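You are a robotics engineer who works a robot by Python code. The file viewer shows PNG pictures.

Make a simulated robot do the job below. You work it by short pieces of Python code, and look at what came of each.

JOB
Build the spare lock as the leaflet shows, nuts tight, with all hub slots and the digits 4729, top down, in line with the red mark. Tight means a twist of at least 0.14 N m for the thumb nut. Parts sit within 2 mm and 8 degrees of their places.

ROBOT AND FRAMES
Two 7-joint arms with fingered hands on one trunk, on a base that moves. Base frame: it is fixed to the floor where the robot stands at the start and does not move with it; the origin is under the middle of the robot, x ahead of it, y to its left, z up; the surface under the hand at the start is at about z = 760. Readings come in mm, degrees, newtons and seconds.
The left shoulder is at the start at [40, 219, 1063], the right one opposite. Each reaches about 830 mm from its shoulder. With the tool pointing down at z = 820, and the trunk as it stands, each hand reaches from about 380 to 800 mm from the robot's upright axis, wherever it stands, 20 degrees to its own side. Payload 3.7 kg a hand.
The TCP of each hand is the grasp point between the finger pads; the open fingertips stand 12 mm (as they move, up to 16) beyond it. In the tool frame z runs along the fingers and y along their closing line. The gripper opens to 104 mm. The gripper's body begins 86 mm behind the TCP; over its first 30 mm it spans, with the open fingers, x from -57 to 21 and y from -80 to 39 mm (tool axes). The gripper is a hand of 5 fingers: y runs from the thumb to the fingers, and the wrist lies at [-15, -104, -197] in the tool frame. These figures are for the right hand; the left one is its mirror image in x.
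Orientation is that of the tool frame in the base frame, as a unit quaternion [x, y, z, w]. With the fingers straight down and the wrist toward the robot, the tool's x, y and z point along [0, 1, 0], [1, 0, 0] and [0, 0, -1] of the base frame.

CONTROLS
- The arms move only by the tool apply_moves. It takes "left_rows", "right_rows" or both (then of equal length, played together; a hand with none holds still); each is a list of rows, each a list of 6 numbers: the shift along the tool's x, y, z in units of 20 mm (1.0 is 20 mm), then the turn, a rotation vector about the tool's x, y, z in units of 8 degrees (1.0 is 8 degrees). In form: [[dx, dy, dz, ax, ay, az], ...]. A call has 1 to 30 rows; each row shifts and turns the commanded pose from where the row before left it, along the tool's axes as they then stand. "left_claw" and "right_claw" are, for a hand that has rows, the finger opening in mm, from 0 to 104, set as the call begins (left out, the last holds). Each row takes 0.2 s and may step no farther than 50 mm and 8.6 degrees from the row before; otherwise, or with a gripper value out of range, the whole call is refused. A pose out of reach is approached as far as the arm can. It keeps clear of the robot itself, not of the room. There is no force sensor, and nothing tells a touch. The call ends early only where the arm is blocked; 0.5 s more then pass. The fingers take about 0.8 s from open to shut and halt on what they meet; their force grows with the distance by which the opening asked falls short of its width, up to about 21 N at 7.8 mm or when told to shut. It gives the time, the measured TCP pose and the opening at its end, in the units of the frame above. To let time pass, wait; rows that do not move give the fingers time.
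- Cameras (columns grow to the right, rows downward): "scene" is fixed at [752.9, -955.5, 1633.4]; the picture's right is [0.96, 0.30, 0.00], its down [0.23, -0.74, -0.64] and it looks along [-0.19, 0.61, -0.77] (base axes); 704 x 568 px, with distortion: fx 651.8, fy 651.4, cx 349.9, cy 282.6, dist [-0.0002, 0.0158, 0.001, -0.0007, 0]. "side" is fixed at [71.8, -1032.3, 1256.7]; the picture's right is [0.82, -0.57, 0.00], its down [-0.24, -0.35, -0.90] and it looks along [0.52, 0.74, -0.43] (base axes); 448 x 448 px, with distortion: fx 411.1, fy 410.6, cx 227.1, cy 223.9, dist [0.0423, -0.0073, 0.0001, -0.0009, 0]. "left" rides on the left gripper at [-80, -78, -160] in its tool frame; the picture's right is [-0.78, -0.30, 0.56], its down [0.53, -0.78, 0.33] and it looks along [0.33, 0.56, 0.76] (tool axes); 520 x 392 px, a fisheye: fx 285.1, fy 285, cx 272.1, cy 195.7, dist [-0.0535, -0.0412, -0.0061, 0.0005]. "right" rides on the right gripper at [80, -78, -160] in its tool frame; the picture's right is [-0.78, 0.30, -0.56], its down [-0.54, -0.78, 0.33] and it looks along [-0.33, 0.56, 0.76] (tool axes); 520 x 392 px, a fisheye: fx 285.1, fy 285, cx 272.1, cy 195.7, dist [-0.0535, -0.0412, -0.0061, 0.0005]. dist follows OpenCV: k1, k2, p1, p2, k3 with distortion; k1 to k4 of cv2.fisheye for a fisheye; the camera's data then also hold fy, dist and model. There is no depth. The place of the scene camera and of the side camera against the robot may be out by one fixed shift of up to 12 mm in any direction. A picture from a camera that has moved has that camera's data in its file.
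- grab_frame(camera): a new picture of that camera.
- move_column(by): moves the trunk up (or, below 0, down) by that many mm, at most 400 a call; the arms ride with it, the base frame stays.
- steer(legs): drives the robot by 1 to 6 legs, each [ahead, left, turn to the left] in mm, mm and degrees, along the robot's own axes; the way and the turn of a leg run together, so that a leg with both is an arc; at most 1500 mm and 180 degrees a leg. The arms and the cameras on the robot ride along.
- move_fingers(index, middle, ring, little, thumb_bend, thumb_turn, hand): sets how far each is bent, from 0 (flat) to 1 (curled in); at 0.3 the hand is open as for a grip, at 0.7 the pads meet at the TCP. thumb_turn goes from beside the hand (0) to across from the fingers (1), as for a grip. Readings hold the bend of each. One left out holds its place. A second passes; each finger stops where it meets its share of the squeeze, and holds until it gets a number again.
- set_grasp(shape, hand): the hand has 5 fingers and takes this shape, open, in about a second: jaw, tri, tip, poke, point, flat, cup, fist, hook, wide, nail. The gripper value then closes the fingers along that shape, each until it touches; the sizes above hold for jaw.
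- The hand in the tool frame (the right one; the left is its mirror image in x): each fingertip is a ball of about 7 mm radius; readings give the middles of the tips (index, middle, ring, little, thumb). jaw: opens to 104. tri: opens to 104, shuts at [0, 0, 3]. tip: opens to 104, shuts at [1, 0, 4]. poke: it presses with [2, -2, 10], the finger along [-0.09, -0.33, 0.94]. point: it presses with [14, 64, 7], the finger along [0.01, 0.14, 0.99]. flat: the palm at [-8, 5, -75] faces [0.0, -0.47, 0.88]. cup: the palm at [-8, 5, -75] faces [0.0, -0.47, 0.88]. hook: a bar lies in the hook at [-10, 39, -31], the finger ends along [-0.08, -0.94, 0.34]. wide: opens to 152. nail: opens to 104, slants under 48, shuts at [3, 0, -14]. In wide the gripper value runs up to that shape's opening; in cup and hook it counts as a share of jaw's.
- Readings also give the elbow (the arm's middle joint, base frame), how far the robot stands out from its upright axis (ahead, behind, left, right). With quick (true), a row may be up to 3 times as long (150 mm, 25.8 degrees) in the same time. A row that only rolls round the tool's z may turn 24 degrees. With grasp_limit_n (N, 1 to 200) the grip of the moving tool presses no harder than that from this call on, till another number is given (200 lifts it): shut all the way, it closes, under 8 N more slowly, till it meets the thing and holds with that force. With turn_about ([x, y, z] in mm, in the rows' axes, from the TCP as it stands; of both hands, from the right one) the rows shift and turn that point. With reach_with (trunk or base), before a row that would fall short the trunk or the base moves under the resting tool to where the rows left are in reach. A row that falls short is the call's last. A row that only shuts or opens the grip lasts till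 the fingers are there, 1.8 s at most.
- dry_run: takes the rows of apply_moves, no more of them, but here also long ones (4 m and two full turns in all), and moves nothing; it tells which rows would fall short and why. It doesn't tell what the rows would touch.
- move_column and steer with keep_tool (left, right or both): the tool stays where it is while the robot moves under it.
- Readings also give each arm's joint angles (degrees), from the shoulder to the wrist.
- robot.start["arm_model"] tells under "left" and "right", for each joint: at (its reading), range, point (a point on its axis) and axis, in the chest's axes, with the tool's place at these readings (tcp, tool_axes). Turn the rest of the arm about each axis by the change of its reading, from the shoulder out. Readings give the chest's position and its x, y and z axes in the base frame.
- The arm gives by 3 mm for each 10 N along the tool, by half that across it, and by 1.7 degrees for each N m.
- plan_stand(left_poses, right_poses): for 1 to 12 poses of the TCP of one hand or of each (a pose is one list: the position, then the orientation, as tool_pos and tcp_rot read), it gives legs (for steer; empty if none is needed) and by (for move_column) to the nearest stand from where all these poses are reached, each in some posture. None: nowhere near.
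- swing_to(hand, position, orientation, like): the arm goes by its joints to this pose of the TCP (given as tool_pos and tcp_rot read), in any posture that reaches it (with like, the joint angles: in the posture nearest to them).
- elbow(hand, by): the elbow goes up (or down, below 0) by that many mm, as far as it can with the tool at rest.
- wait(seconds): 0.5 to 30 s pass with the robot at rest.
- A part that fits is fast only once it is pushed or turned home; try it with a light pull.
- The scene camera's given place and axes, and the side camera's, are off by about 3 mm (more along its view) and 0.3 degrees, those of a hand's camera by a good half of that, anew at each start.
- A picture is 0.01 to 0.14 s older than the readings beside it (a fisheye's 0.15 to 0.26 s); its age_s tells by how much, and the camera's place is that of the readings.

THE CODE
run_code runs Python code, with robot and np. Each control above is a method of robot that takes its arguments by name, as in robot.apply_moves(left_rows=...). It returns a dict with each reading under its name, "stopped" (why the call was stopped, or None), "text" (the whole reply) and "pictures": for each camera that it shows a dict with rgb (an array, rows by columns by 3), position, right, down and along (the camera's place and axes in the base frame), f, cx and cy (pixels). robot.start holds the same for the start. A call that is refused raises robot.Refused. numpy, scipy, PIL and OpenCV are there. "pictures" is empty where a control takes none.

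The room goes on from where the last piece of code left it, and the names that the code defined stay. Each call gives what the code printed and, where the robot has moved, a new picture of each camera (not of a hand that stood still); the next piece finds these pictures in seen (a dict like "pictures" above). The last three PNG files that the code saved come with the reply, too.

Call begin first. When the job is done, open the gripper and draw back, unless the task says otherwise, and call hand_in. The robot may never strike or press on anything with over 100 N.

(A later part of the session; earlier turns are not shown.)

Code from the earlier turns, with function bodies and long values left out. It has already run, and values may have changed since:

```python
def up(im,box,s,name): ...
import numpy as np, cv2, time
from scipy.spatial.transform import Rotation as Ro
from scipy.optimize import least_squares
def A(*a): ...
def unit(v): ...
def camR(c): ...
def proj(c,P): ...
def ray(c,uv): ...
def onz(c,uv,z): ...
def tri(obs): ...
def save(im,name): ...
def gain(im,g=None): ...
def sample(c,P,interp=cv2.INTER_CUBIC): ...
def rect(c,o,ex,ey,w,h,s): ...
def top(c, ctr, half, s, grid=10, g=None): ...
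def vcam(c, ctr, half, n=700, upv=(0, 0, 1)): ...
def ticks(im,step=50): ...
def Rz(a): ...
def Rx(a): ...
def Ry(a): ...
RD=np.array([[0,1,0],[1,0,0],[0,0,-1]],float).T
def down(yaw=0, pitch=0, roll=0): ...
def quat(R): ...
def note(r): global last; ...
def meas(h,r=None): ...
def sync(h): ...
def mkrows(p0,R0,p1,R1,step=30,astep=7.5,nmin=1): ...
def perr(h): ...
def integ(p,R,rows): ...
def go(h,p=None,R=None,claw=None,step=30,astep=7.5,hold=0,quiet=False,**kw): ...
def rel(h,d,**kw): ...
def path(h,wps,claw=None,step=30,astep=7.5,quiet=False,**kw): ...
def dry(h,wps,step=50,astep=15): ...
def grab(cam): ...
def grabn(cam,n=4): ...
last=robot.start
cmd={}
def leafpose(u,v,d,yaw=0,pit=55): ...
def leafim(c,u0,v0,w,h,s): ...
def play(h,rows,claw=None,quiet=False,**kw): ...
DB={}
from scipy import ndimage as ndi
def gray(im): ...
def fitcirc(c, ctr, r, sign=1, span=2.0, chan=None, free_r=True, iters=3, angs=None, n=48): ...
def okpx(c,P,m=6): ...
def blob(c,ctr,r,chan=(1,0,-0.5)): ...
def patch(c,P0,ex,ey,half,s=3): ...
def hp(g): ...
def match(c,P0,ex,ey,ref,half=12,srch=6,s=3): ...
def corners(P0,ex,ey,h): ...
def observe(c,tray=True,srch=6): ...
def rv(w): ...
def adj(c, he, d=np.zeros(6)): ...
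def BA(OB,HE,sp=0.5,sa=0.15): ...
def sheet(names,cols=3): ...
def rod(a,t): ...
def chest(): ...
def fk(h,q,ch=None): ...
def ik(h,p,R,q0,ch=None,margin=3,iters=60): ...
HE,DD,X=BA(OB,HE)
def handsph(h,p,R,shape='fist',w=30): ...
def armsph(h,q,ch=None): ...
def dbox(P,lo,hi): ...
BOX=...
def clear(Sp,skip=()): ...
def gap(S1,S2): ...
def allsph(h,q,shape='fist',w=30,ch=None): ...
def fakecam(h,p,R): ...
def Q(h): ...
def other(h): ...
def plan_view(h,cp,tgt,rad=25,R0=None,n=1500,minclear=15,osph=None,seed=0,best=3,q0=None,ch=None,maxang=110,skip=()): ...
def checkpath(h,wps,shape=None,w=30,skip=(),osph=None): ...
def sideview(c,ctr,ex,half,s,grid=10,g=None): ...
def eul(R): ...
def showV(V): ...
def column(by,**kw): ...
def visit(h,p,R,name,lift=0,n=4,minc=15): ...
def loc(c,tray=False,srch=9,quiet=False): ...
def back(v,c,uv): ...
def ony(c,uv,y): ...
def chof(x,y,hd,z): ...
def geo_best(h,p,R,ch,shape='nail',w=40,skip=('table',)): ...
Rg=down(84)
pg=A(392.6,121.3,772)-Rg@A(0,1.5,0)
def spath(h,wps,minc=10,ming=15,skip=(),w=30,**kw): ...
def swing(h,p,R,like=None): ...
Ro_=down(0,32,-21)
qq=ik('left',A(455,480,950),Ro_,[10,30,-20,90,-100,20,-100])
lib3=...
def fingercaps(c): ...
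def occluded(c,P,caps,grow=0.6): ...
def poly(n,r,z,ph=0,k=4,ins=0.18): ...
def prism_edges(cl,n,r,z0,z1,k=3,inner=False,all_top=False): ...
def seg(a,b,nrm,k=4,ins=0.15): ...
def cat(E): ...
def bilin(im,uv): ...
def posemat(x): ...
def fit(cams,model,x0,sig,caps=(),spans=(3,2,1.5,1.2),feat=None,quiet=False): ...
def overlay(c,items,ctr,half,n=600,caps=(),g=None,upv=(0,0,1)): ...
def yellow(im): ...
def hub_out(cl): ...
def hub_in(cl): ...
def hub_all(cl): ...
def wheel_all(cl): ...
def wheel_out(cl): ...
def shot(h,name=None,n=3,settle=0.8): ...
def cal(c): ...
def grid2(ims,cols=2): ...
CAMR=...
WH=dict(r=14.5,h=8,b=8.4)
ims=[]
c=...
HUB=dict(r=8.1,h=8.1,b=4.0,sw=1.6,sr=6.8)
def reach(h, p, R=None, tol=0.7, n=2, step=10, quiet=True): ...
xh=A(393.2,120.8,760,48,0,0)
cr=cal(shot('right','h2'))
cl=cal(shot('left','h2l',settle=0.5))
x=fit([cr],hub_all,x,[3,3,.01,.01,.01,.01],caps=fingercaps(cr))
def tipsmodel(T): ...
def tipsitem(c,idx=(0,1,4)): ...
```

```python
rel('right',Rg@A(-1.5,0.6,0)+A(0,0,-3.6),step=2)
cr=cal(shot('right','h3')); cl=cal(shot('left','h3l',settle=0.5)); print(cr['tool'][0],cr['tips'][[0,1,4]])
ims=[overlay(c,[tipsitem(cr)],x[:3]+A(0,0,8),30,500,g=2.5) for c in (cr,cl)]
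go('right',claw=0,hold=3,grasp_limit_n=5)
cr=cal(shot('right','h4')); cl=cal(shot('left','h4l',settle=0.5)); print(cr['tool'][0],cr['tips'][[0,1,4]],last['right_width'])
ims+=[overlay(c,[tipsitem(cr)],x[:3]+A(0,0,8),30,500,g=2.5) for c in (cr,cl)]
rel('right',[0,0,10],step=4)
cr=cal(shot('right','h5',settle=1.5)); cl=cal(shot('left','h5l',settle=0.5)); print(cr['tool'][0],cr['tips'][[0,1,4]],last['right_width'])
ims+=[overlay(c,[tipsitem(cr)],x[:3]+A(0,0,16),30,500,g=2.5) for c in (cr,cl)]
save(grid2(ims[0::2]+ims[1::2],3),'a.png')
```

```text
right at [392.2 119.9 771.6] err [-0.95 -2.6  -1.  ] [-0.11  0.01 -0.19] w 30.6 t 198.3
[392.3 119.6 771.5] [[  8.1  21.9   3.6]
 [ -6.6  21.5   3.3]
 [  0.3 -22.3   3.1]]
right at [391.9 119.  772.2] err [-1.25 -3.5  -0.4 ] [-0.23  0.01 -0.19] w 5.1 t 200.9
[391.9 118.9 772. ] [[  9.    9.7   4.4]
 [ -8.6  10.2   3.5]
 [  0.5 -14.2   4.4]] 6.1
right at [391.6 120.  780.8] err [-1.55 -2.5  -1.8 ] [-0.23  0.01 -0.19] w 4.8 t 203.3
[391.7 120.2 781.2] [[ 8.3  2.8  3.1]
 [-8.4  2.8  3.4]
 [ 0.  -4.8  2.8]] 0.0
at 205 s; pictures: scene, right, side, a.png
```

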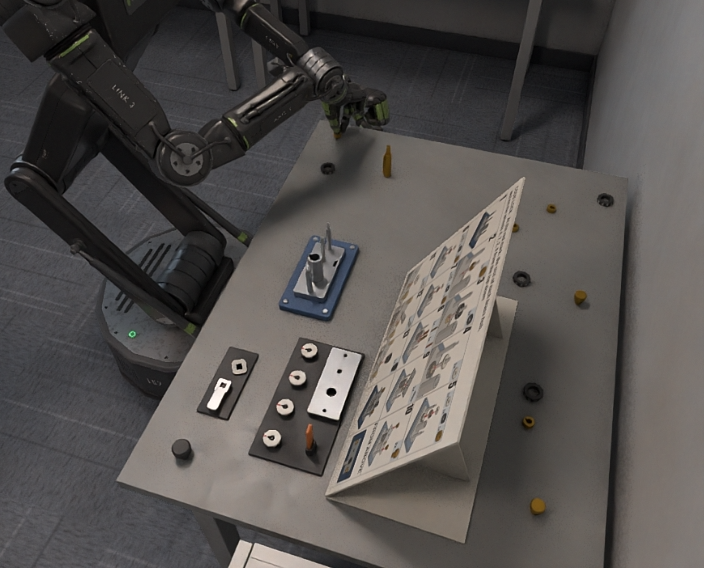

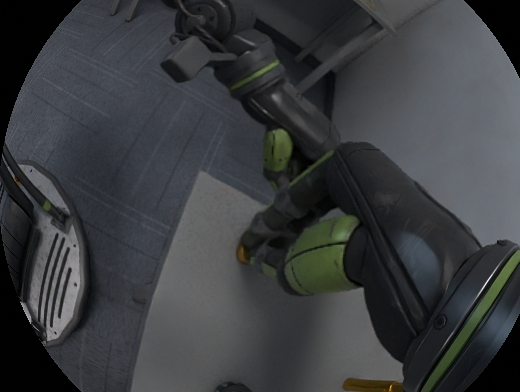

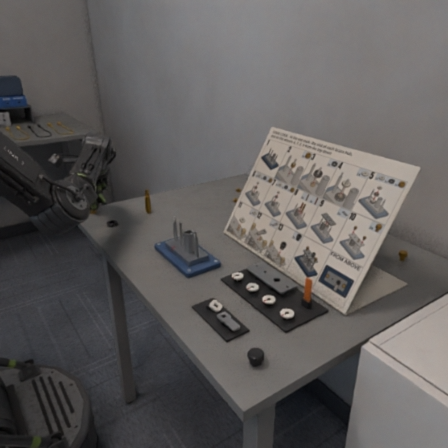

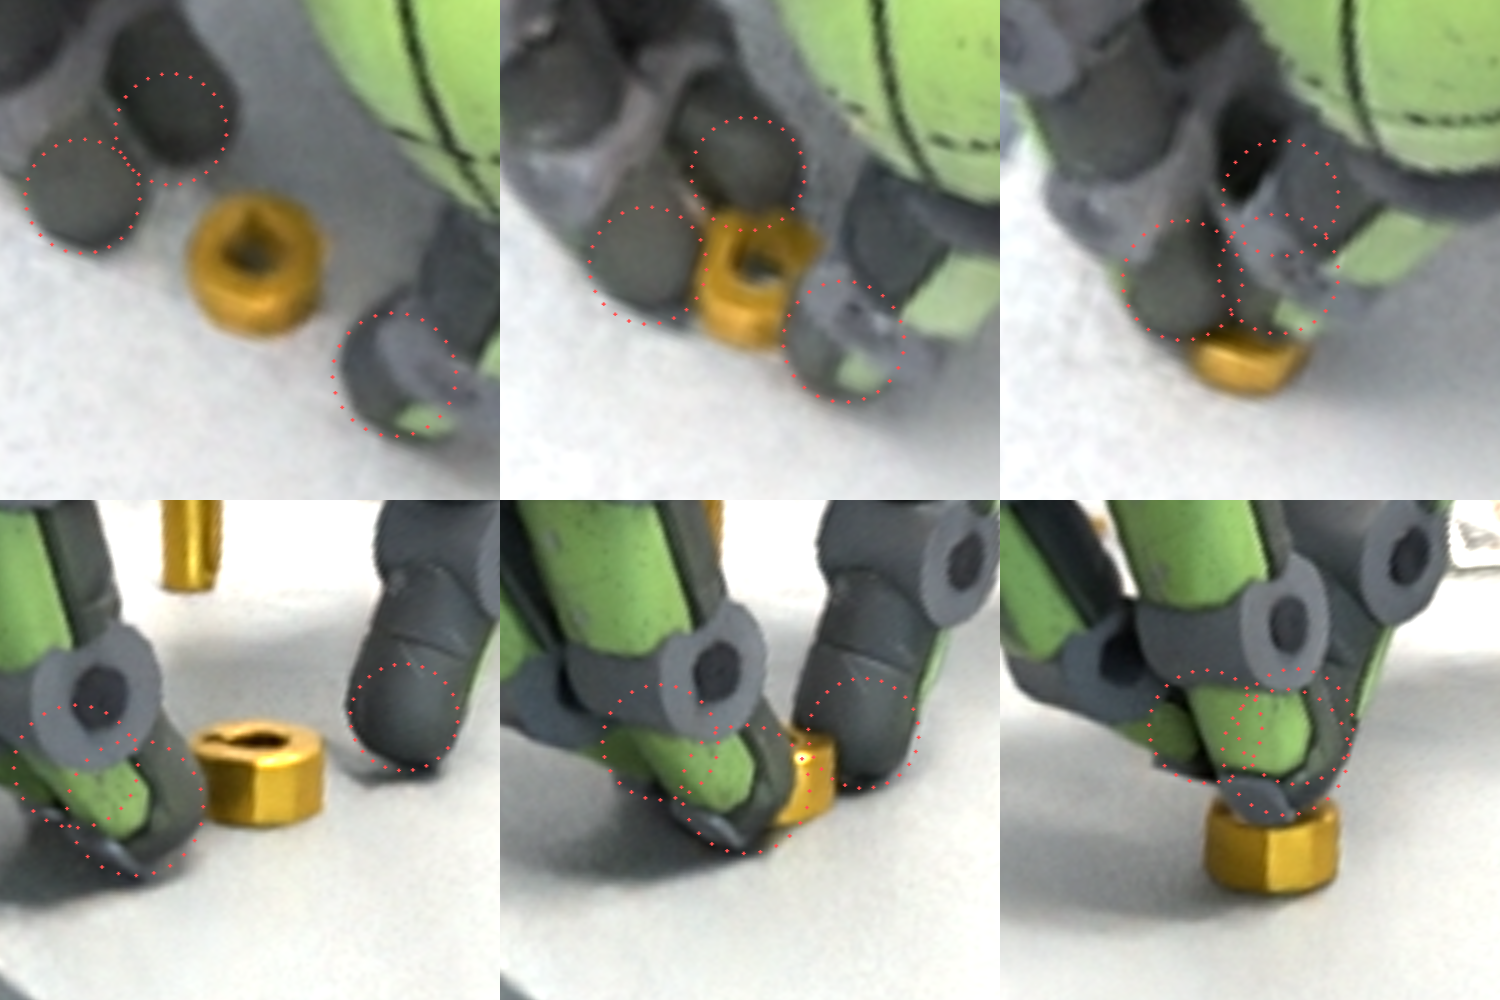

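```python
rel('right',[0,0,6],claw=30,hold=3,quiet=True)
cr=cal(shot('right','h6')); x=fit([cr],hub_all,x,[3,3,.01,5,.01,.01],caps=fingercaps(cr))
reach('right',x[:3]+A(0,0,14)-Rg@A(0,1.5,0),quiet=False,step=5)
ims=[]
for i in range(6):
    rel('right',[0,0,-1],quiet=True)
    cl=cal(shot('left',settle=0.6)); T=A(last['right_fingertips'])[[0,1,4]]
    print(cmd['right'][0][2].round(1),meas('right')[0],T.ravel(),last['right_width'])
    ims.append(overlay(cl,[],x[:3]+A(0,0,8),28,500,g=2.2))
save(grid2(ims,3),'a.png')
```

```text
fit [390.14 117.99 760.    48.54  -0.     0.  ] sd [0.11 0.1  0.01 1.66 0.01 0.01] res 0.60 n [58]
right reach [391.4 116.  774.9] miss [ 1.42 -0.5   0.9 ] cmd off [-0.39 -2.4  -1.04]
774.9 [391.2 115.4 773.1] [  8.   21.2   5.6  -8.9  21.8   3.6  -0.2 -21.8   3. ] 27.4
773.9 [390.1 116.  773.6] [  8.   21.2   5.6  -8.9  21.8   3.6  -0.2 -21.8   3. ] 27.4
772.9 [390.2 115.9 773.6] [  8.   21.2   5.6  -8.9  21.8   3.6  -0.2 -21.8   3. ] 27.4
771.9 [390.4 115.8 772.8] [  9.2  21.7   4.2  -8.9  21.8   3.6   0.  -23.8   2.9] 29.6
770.9 [390.5 115.9 772.6] [  9.2  21.7   4.2  -8.4  22.4   4.4   0.  -23.8   2.9] 31.1
769.9 [390.5 115.8 772.6] [  9.2  21.7   4.2  -9.3  22.    3.6   0.  -23.8   2.9] 31.5
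at 217 s; pictures: scene, right, side, a.png
```

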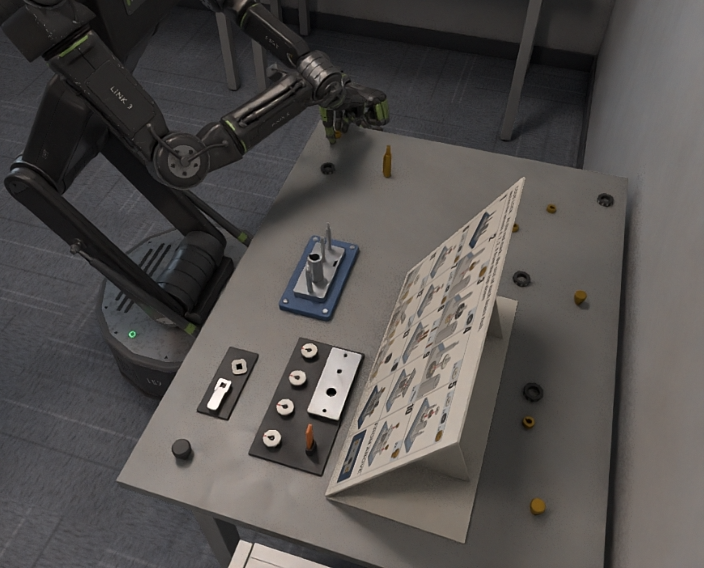

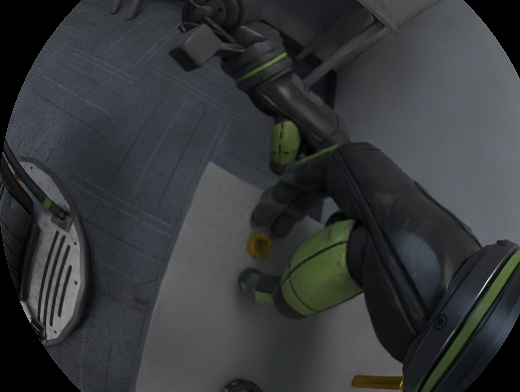

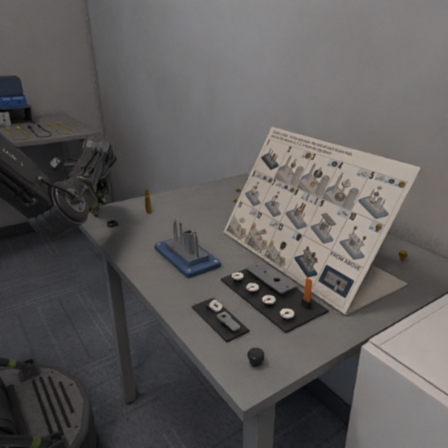

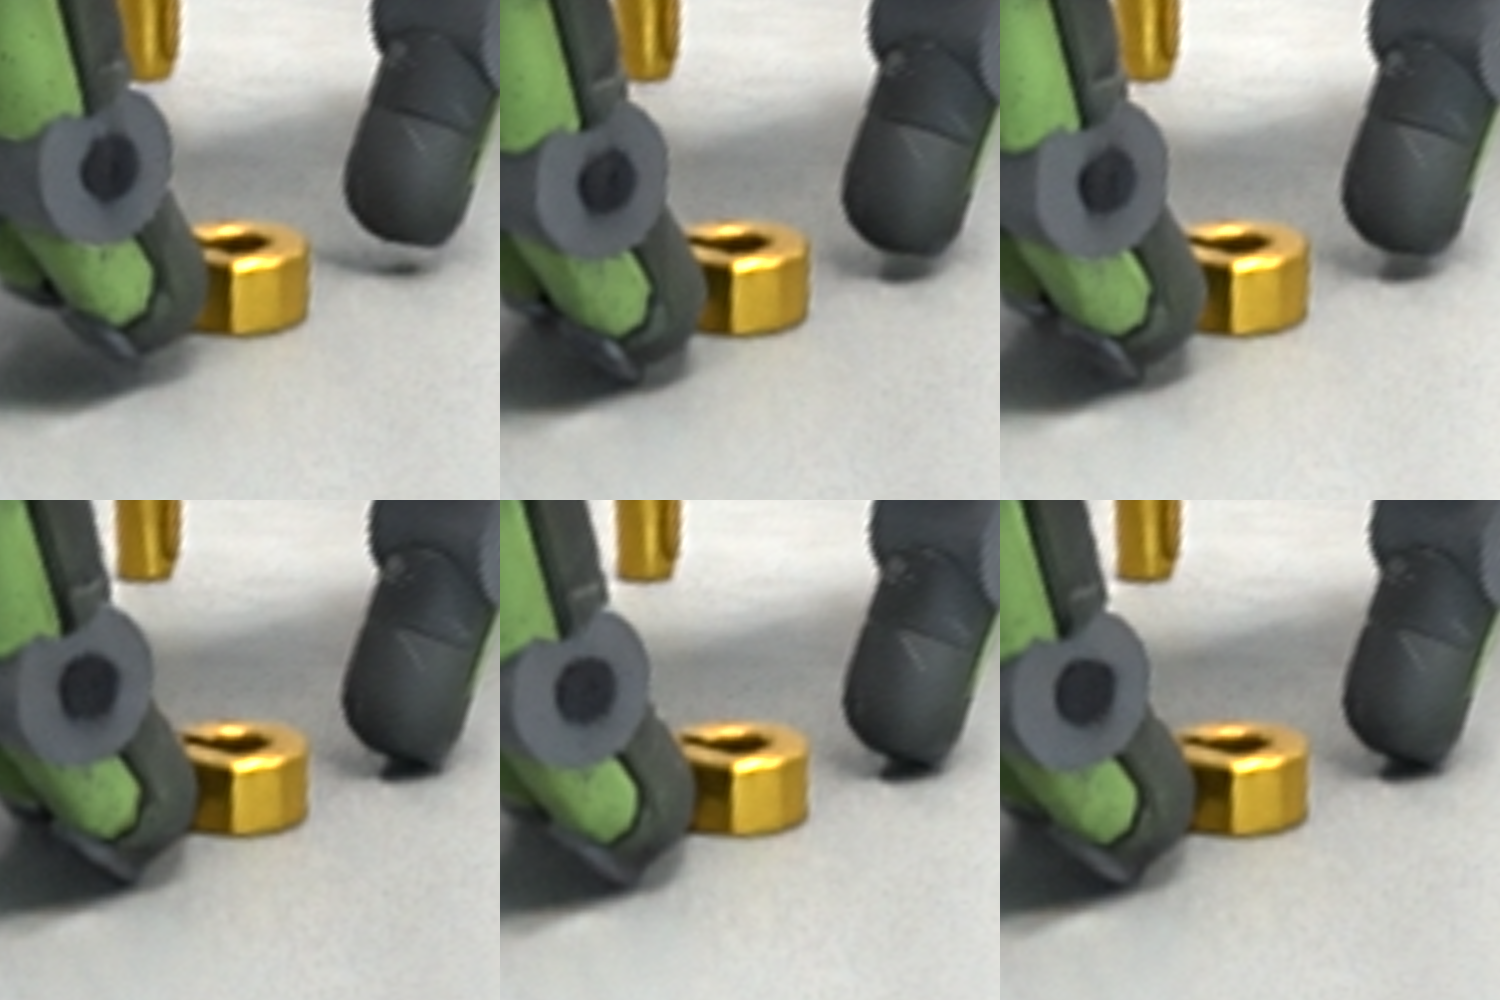

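```python
rel('right',[0,0,35],step=8,quiet=True)
note(robot.set_grasp(shape='nail',hand='right')); go('right',claw=26,hold=3)
cr=cal(shot('right','h6')); x=fit([cr],hub_all,x,[3,3,.01,5,.01,.01],caps=fingercaps(cr)); print(cr['tips'][[0,4]])
NC=A(2.6,0,0)
reach('right',x[:3]+A(0,0,0)-Rg@NC,quiet=False,step=6)
ims=[]
for i in range(6):
    rel('right',[0,0,-1.5],quiet=True)
    cl=cal(shot('left',settle=0.6)); T=A(last['right_fingertips'])[[0,4]]
    print(cmd['right'][0][2].round(1),meas('right')[0],T.ravel(),last['right_width'])
    ims.append(overlay(cl,[],x[:3]+A(0,0,8),32,500,g=2.2))
save(grid2(ims,3),'a.png')
```

```text
right at [392.2 115.1 803.6] err [ 0.41 -3.3  -1.34] [ 0.   -0.   -0.19] w 25.9 t 221.2
fit [390.86 119.75 760.    44.9   -0.    -0.  ] sd [0.1  0.09 0.01 2.3  0.01 0.01] res 0.50 n [65]
[[  1.9  20.8 -13.1]
 [  2.1 -21.2 -15. ]]
right reach [393.4 118.2 759.8] miss [-0.05 -1.28 -0.2 ] cmd off [-1.04 -2.59 -0.37]
758.7 [392.6 118.9 757.8] [  1.9  20.8 -13.1   2.1 -21.2 -15. ] 26.1
757.2 [392.2 118.1 756.4] [  1.9  20.8 -13.1   2.1 -21.2 -15. ] 26.1
755.7 [394.5 118.2 756. ] [  1.9  20.8 -13.1   2.1 -21.2 -15. ] 26.1
754.2 [394.5 118.2 754.1] [  1.9  20.8 -13.1   2.1 -21.2 -15. ] 26.1
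752.7 [394.6 118.7 751.9] [  1.9  20.8 -13.1   2.8 -21.3 -15.5] 25.4
751.2 [394.5 118.7 751.8] [  1.9  20.8 -13.1   1.  -20.9 -15. ] 25.4
at 233 s; pictures: scene, right, side, a.png
```

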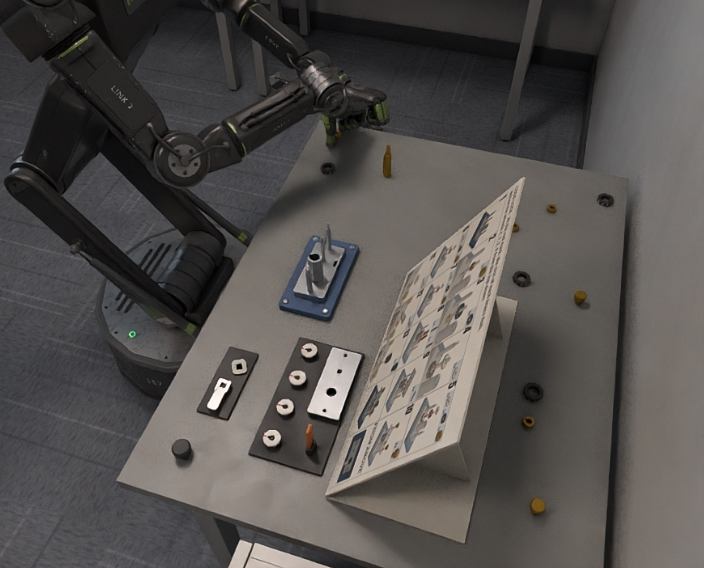

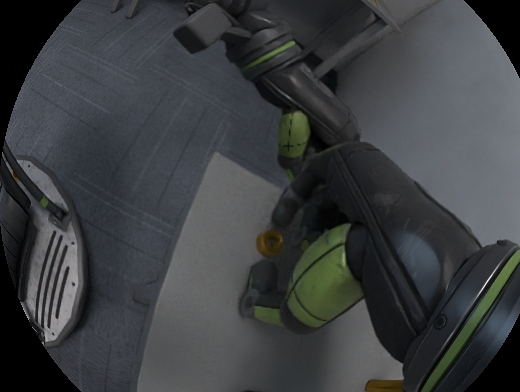

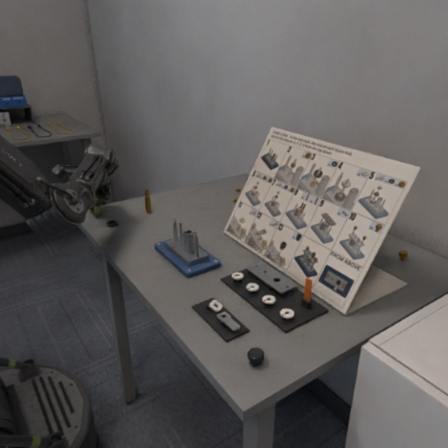

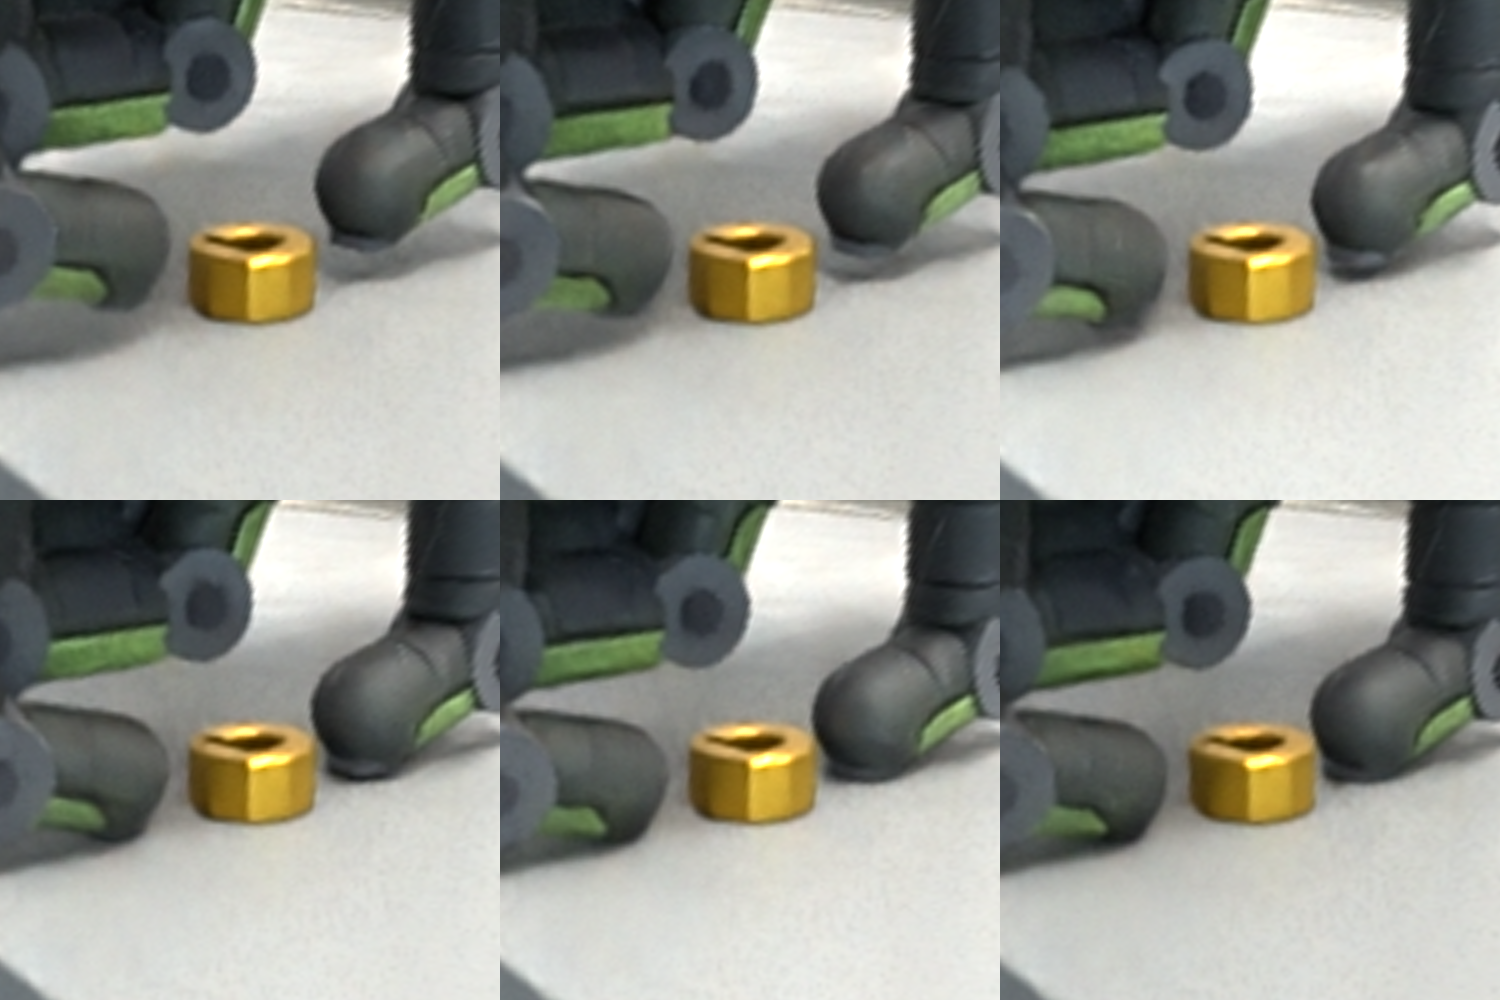

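```python
rel('right',[0,0,0.7],quiet=True)
cr=cal(shot('right','h7')); x=fit([cr],hub_all,x,[3,3,.01,5,.01,.01],caps=fingercaps(cr)); print('in tool',cr['tool'][1].T@(x[:3]-cr['tool'][0]))
def both(name,ctr,half=30,n=500,items=(),settle=0.8):
    cr=cal(shot('right',name,settle=settle)); cl=cal(shot('left',name+'l',settle=0.5))
    print(cr['tool'][0],cr['tips'][[0,4]].ravel(),last['right_width'])
    return cr,cl,[overlay(c,items,ctr,half,n,g=2.4) for c in (cr,cl)]
go('right',claw=0,grasp_limit_n=5)
cr,cl,ims=both('h8',x[:3]+A(0,0,8))
rel('right',[0,0,12],step=6)
cr,cl,i2=both('h9',x[:3]+A(0,0,16)); ims+=i2
cr,cl,i2=both('h10',x[:3]+A(0,0,16),settle=8); ims+=i2
save(grid2(ims[0::2]+ims[1::2],3),'a.png')
```

```text
fit [392.92 121.26 760.    50.35  -0.    -0.  ] sd [0.1  0.09 0.01 1.84 0.01 0.01] res 0.52 n [56]
in tool [ 1.86  2.49 -8.1 ]
right at [394.6 118.8 751.2] err [ 0.16 -1.99 -0.67] [ 0.   -0.   -0.19] w 14.4 t 235.8
[394.5 118.7 751.4] [  2.6  12.4 -14.4   3.  -14.8 -16.3] 12.6
right at [393.1 117.8 762.5] err [-1.34 -2.99 -1.37] [-0.11  0.01 -0.19] w 12.0 t 237.7
[393.1 117.8 762.2] [  2.6  12.4 -14.4   1.8 -13.5 -16.3] 12.0
[393.1 117.8 762.1] [  3.3  11.3 -14.    1.9 -14.2 -15.4] 11.9
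at 248 s; pictures: scene, right, side, a.png
```

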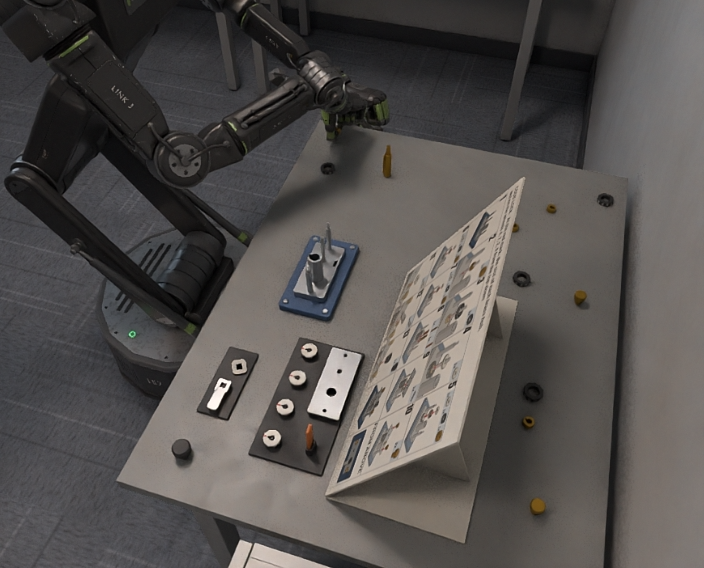

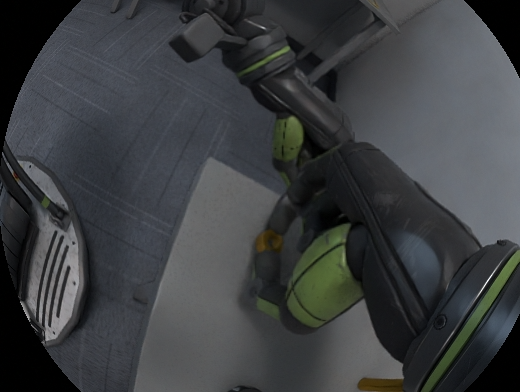

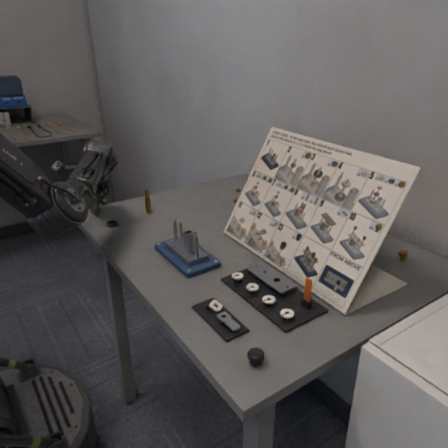

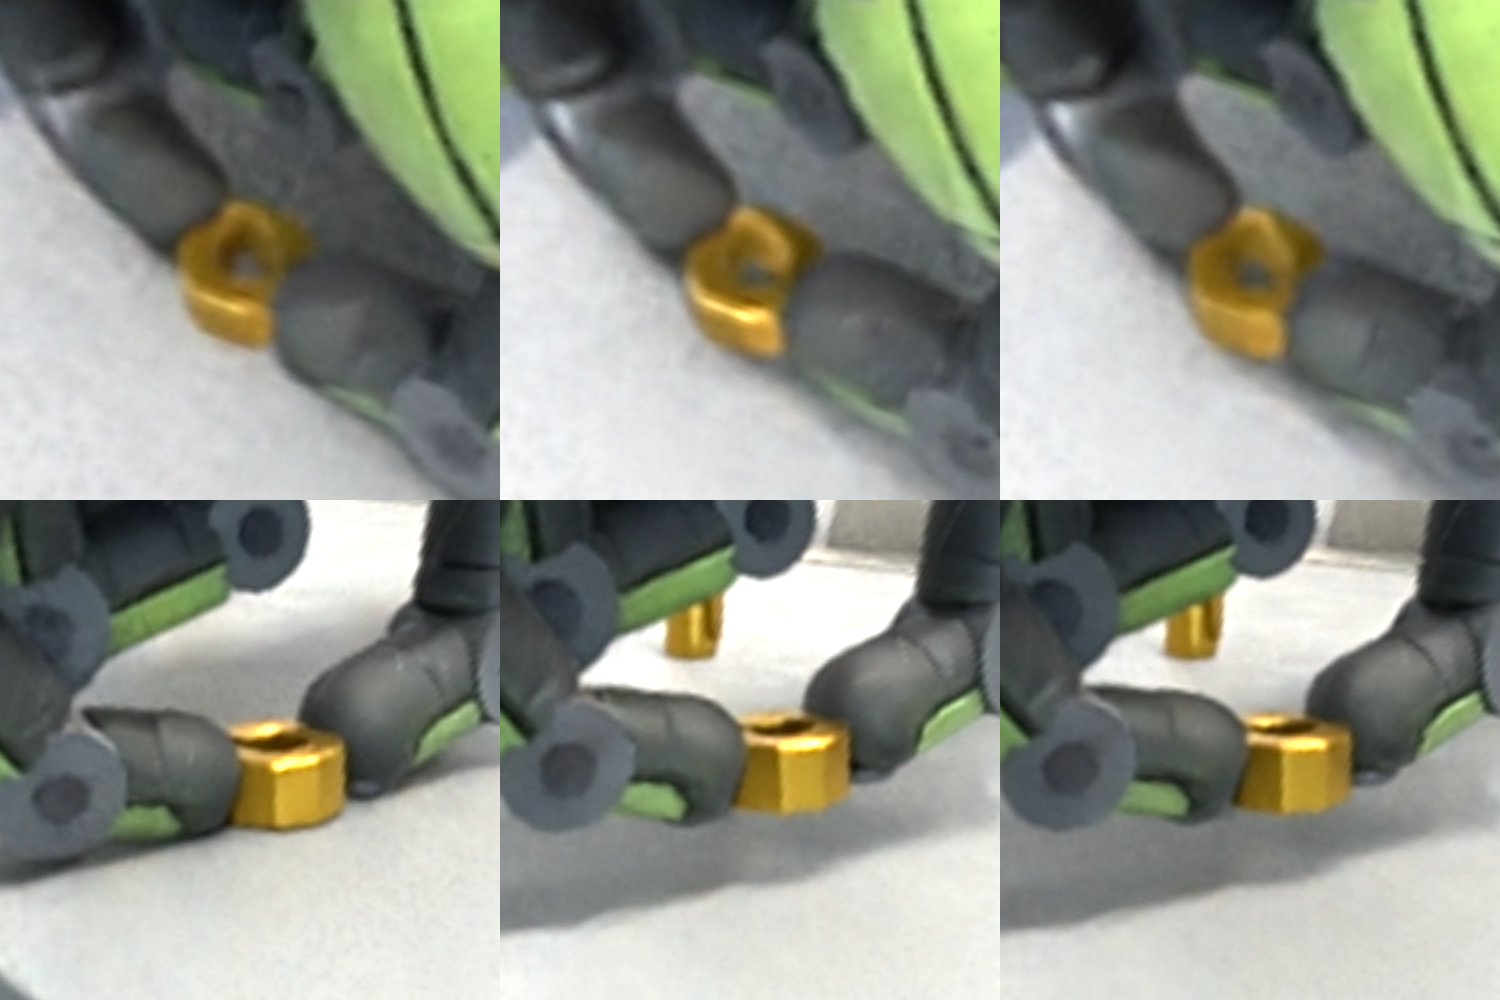

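```python
def intool(c,x):
    p,R=posemat(x); tp,tR=c['tool']; M=RD@tR.T@R; e=Ro.from_matrix(M).as_euler('zyx',degrees=True)
    return tR.T@(p-tp),e
cr=cal(DB['h10']); cl=cal(DB['h10l']); caps=fingercaps(cr)
x0=A(*(cr['tool'][0]+cr['tool'][1]@A(2.5,-1,-8.3)),52,0,0)
xl=fit([cl],hub_out,x0,[2,2,2,10,5,5],caps=caps,spans=(5,3,2,1.5))
xr=fit([cr],hub_all,x0,[2,2,.3,10,.1,.1],caps=caps)
print(intool(cr,xl),intool(cr,xr))
save(grid2([overlay(cl,[(hub_all,xl)],xl[:3]+A(0,0,4),16,600,caps=caps),overlay(cr,[(hub_all,xr)],xr[:3]+A(0,0,4),16,600,caps=caps),overlay(cl,[],xl[:3]+A(0,0,4),16,600),overlay(cr,[],xr[:3]+A(0,0,4),16,600)]),'a.png')
```

```text
fit [391.26 117.44 769.64  50.59   1.78   5.25] sd [1.28 1.38 0.51 5.15 1.28 1.31] res 0.42 n [21]
fit [390.5  117.74 770.38  39.24   0.     0.01] sd [0.19 0.18 0.29 1.85 0.1  0.1 ] res 0.61 n [46]
(array([ 1.79, -0.59, -7.54]), array([-33.18,  -1.4 ,   5.43])) (array([ 2.58, -0.36, -8.27]), array([-44.6 ,  -0.2 ,   0.02]))
at 248 s; pictures: a.png
```

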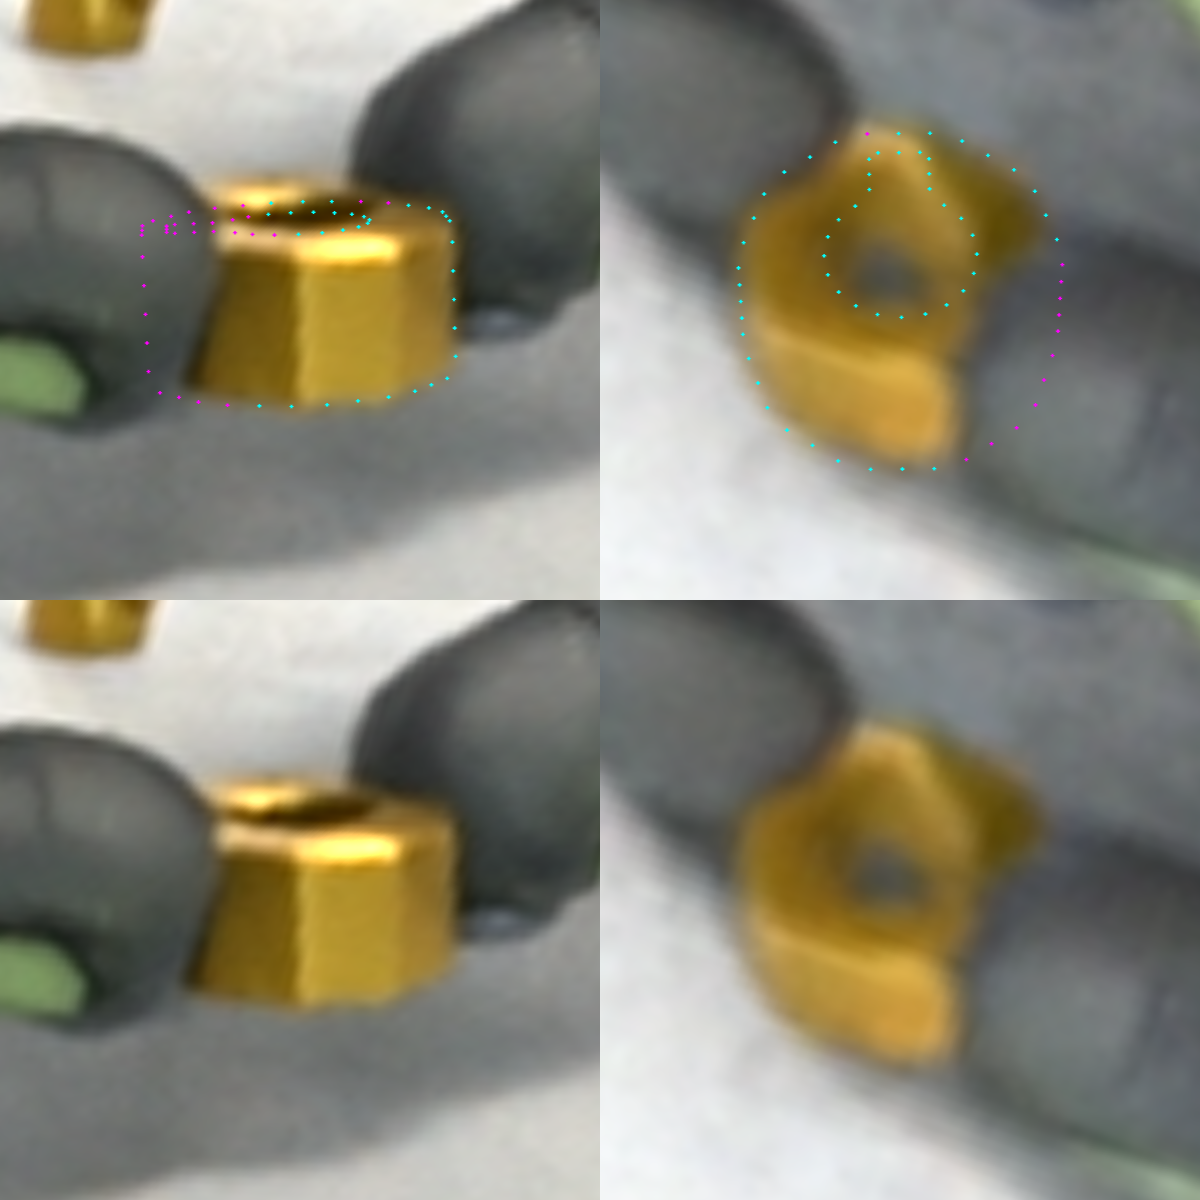

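```python
def vert_edges(cl,n,r,z0,z1,k=4,maxang=60):
    a=np.pi/n+2*np.pi*np.arange(n)/n; V=np.stack([np.cos(a),np.sin(a),0*a],1)*(r/np.cos(np.pi/n)-0.03); out=[]
    for v in V:
        d=cl-v; d[2]=0
        if unit(d)@unit(v)>np.cos(np.radians(maxang)): out.append(seg(v+A(0,0,z0),v+A(0,0,z1),np.cross(v,[0,0,1]),k,0.2))
    return out
def hub_full(cl): return hub_all(cl)+vert_edges(cl,10,HUB['r'],0,HUB['h'])
def hub_side(cl): return hub_out(cl)+vert_edges(cl,10,HUB['r'],0,HUB['h'])
def wheel_full(cl): return wheel_all(cl)+vert_edges(cl,10,WH['r'],0,WH['h'])
del BOX['hubA']
rel('right',[0,0,100],step=15,quiet=True)
spath('left',[([458,300,720],None),([455,420,950],None)])
ZT=752.5
def put(xy,yaw,opening,zt=None,safe=880,skip=('table',),name=None):
    R=down(yaw); zt=ZT if zt is None else zt; p=A(*xy,zt)-R@NC
    spath('right',[(A(*cmd['right'][0][:2],max(safe,cmd['right'][0][2])),None),(A(*p[:2],safe),R),(p+A(0,0,25),R)],skip=skip,step=25,w=opening)
    reach('right',p+A(0,0,6),n=1); o=perr('right')[0][2]
    reach('right',p+A(0,0,3),n=0); o=(o+perr('right')[0][2])/2
    go('right',A(*cmd['right'][0][:2],zt-o-0.3),step=2,hold=1)
    go('right',claw=opening,hold=2,quiet=True)
    rel('right',[0,0,30],step=8,quiet=True)
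    return cal(shot('right',name))
c=put([500,-110],120,26,name='pA')
x=fit([c],hub_all,[500,-110,760,83,0,0],[3,3,.01,10,.01,.01],caps=fingercaps(c))
save(overlay(c,[(hub_all,x)],x[:3],25,500),'a.png')
PARTS={'hubA':x}
```

```text
Traceback (most recent call last):
  File "code42", line 13, in <module>
    spath('left',[([458,300,720],None),([455,420,950],None)])
    ~~~~~^^^^^^^^^^^^^^^^^^^^^^^^^^^^^^^^^^^^^^^^^^^^^^^^^^^^
  File "code32", line 5, in spath
    if 'every row' not in t or cl_<minc or gp<ming: raise RuntimeError('path refused: '+t)
                                                    ^^^^^^^^^^^^^^^^^^^^^^^^^^^^^^^^^^^^^^
RuntimeError: path refused: clear 48 table, gap 106; left hand would fall short: row 8 (row 8: joint 1, 5 at its end (1 is at the shoulder); short by 5.0 mm and 0.0 degrees; another posture of the arm reaches the last pose; with reach_with the robot looks for a place from which the rows are in reach)
at 249 s; pictures: scene, right, side
```

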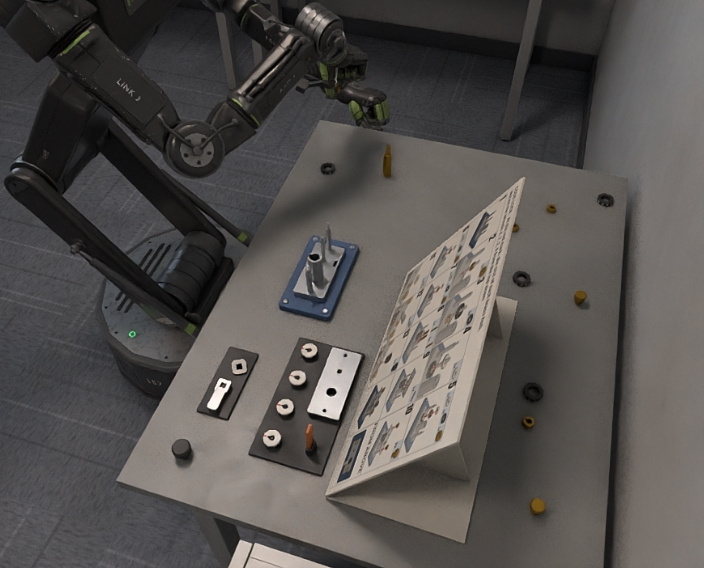

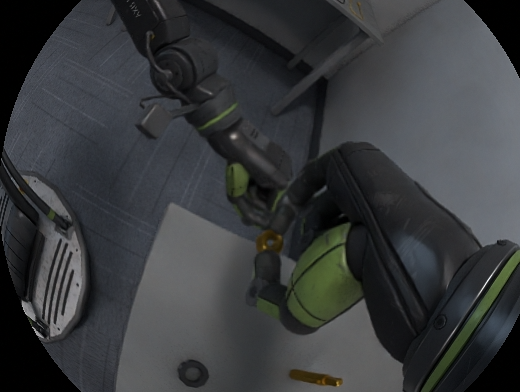

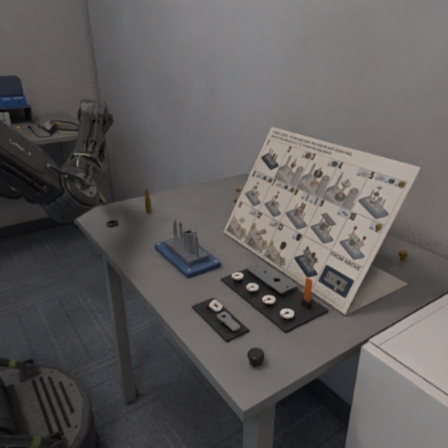

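```python
spath('left',[([458,420,740],None)])
ZT=752.5
def put(xy,yaw,opening,zt=None,safe=880,skip=('table',),name=None):
    R=down(yaw); zt=ZT if zt is None else zt; p=A(*xy,zt)-R@NC
    spath('right',[(A(*cmd['right'][0][:2],max(safe,cmd['right'][0][2])),None),(A(*p[:2],safe),R),(p+A(0,0,25),R)],skip=skip,step=25,w=opening)
    reach('right',p+A(0,0,6),n=1); o=perr('right')[0][2]
    reach('right',p+A(0,0,3),n=0); o=(o+perr('right')[0][2])/2
    go('right',A(*cmd['right'][0][:2],zt-o-0.3),step=2,hold=1)
    go('right',claw=opening,hold=2,quiet=True)
    rel('right',[0,0,30],step=8,quiet=True)
    return cal(shot('right',name))
c=put([500,-110],120,26,name='pA')
x=fit([c],hub_all,[500,-110,760,83,0,0],[3,3,.01,10,.01,.01],caps=fingercaps(c))
save(overlay(c,[(hub_all,x)],x[:3],25,500),'a.png')
PARTS={'hubA':x}
rel('right',[0,0,100],quiet=True)
q=ik('left',A(430,520,950),down(0,20),[20,40,-20,90,40,-50,10]); print(q)
swing('left',[430,520,950],down(0,20),q)
```

```text
clear 50 table, gap 107; every row is in reach
left at [458.9 418.8 741.3] err [ 0.9 -1.2  1.3] [ 0.1  -0.06  0.13] w 0.1 t 251.8
clear 32 blue, gap 236; every row is in reach
right at [ 500.4 -109.6  776.6] err [-1.85 -0.9  -0.9 ] [-0.23  0.41 -0.09] w 11.9 t 255.6
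right at [ 502.2 -108.9  752.8] err [-1.26 -1.54  0.01] [-0.31  0.27 -0.34] w 12.4 t 259.5
fit [ 501.12 -110.61  760.     81.88   -0.     -0.  ] sd [0.08 0.13 0.01 2.04 0.01 0.01] res 0.54 n [61]
[-37.91  63.66  41.31 107.17  71.45 -39.16  -1.45]
left swung [429.4 519.3 949.9] [-0.6 -0.7 -0.1] [ 0.2  -0.03 -0.21] [-37.9, 63.3, 41.2, 107.2, 71.5, -39.1, -2.0] [-26.2, 508.6, 1078.7]
at 271 s; pictures: scene, right, left, side, a.png
```

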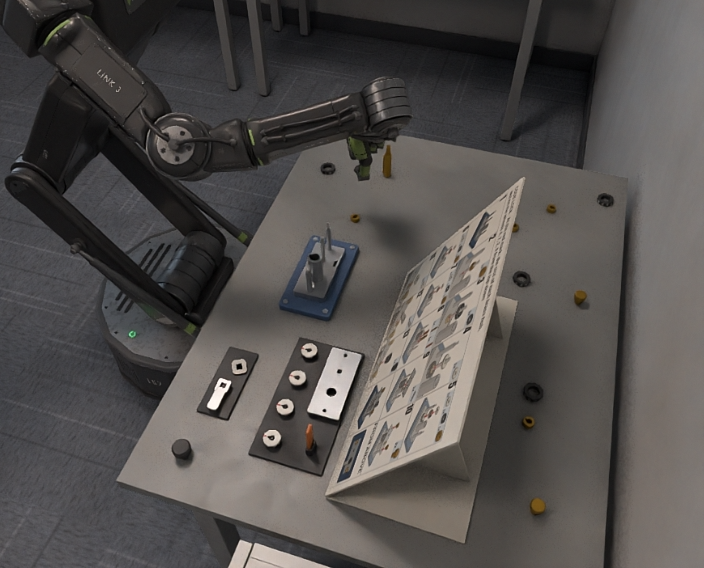

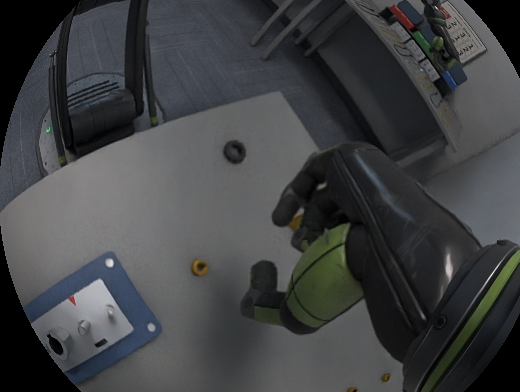

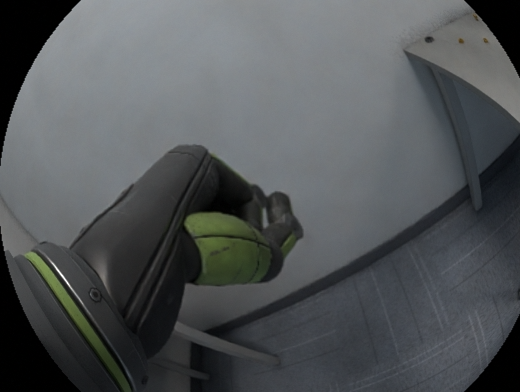

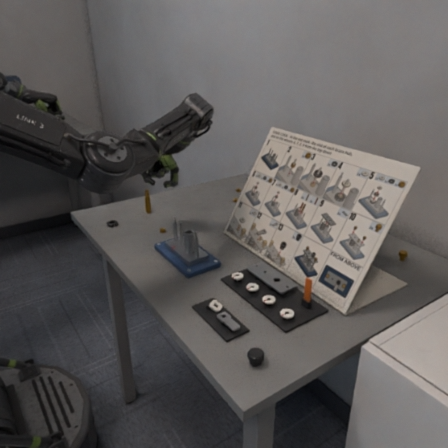

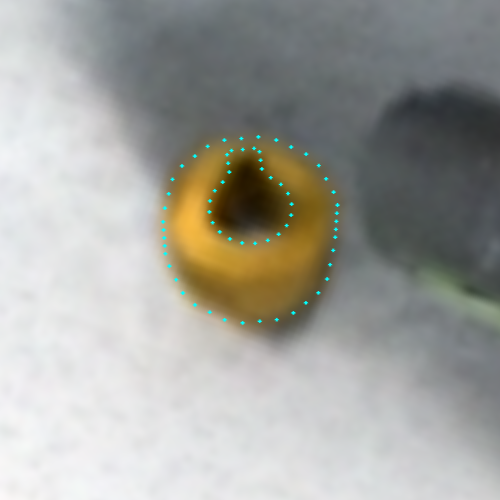

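```python
def near_yaw(face,want,per=36): return face+per*np.round((want-face)/per)
def look_part(model,x,name=None,sig=(3,3,.01,6,.01,.01),spans=(4,3,2,1.5,1.2)):
    c=cal(shot('right',name)); x=fit([c],model,x,sig,caps=fingercaps(c),spans=spans); return c,x
def pick(x,model,want,opening,force=5,off=(2.6,-0.5),per=36,zt=None,lift=15,name='pk',hover=25):
    # the hand hovers over the part already
    zt=ZT if zt is None else zt; x=A(x); off=A(*off,0)
    yaw=near_yaw(x[3],want,per) if per else want; R=down(yaw)
    reach('right',A(*x[:2],zt+hover)-R@off,R,n=0)
    c,x=look_part(model,x,name+'0')
    yaw=near_yaw(x[3],yaw,per) if per else want; R=down(yaw)
    reach('right',A(*x[:2],zt+10)-R@off,R,n=0,step=6); os_=[perr('right')[0][2]]
    c,x=look_part(model,x,name+'1',spans=(3,2,1.5,1.2)); e=x[:3]-(c['tool'][0]+c['tool'][1]@off); e[2]=0
    rel('right',e+A(0,0,zt+3-c['tool'][0][2]),step=4,quiet=True)
    c,x=look_part(model,x,name+'2',spans=(3,2,1.5,1.2)); os_.append(perr('right')[0][2]); e=x[:3]-(c['tool'][0]+c['tool'][1]@off); e[2]=0
    print('last miss',e,'yaw',yaw,'part',x[3]); ims=[overlay(c,[(model,x)],x[:3]+A(0,0,4),30,450,fingercaps(c))]
    if np.linalg.norm(e)>3 or fit.res>0.85: save(ims[0],'a.png'); raise RuntimeError('check')
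    go('right',A(*(cmd['right'][0]+0.7*e)[:2],zt-np.mean(os_)-0.7),step=2,hold=1,quiet=True)
    go('right',claw=0,grasp_limit_n=force); note(robot.wait(seconds=0.6))
    rel('right',[0,0,lift],step=6,quiet=True)
    c=cal(shot('right',name+'3',settle=1.5)); print('width',last['right_width'],c['tips'][[0,4]].ravel())
    ims.append(overlay(c,[],c['tool'][0]+c['tool'][1]@A(2.6,0,-12),30,450)); save(np.hstack(ims),'a.png')
    return x,yaw
WH=dict(r=14.5,h=7.8,b=8.4)
go('right',claw=40,hold=2,quiet=True)
xa=A(405.7,8.5,760,-18,0,0)
spath('right',[([406,8,880],down(90)),([408,8,790],None)],skip=('table','ringA'),w=40)
xa,yaw=pick(xa,wheel_all,90,40)
```

```text
clear 50 pin, gap 318; every row is in reach
right at [407.3   5.2 789.1] err [-0.7 -2.8 -0.9] [-0.11  0.23  0.  ] w 41.0 t 273.9
fit [406.95   9.42 760.    -9.82  -0.    -0.  ] sd [0.08 0.09 0.01 1.5  0.01 0.01] res 0.49 n [71]
fit [406.95  10.21 760.   -15.73  -0.    -0.  ] sd [0.07 0.08 0.01 1.42 0.01 0.01] res 0.52 n [81]
fit [406.18   9.22 760.   -14.71  -0.    -0.  ] sd [0.08 0.1  0.01 1.47 0.01 0.01] res 0.61 n [75]
last miss [-0.31  0.07  0.  ] yaw 98.18393232407443 part -14.712284027467435
right at [410.5  11.5 752.1] err [-0.04 -2.14 -0.5 ] [-0.14  0.33  0.19] w 26.9 t 281.8
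width 24.4 [  3.   17.8 -13.4   1.9 -21.4 -14.5]
at 285 s; pictures: scene, right, side, a.png
```

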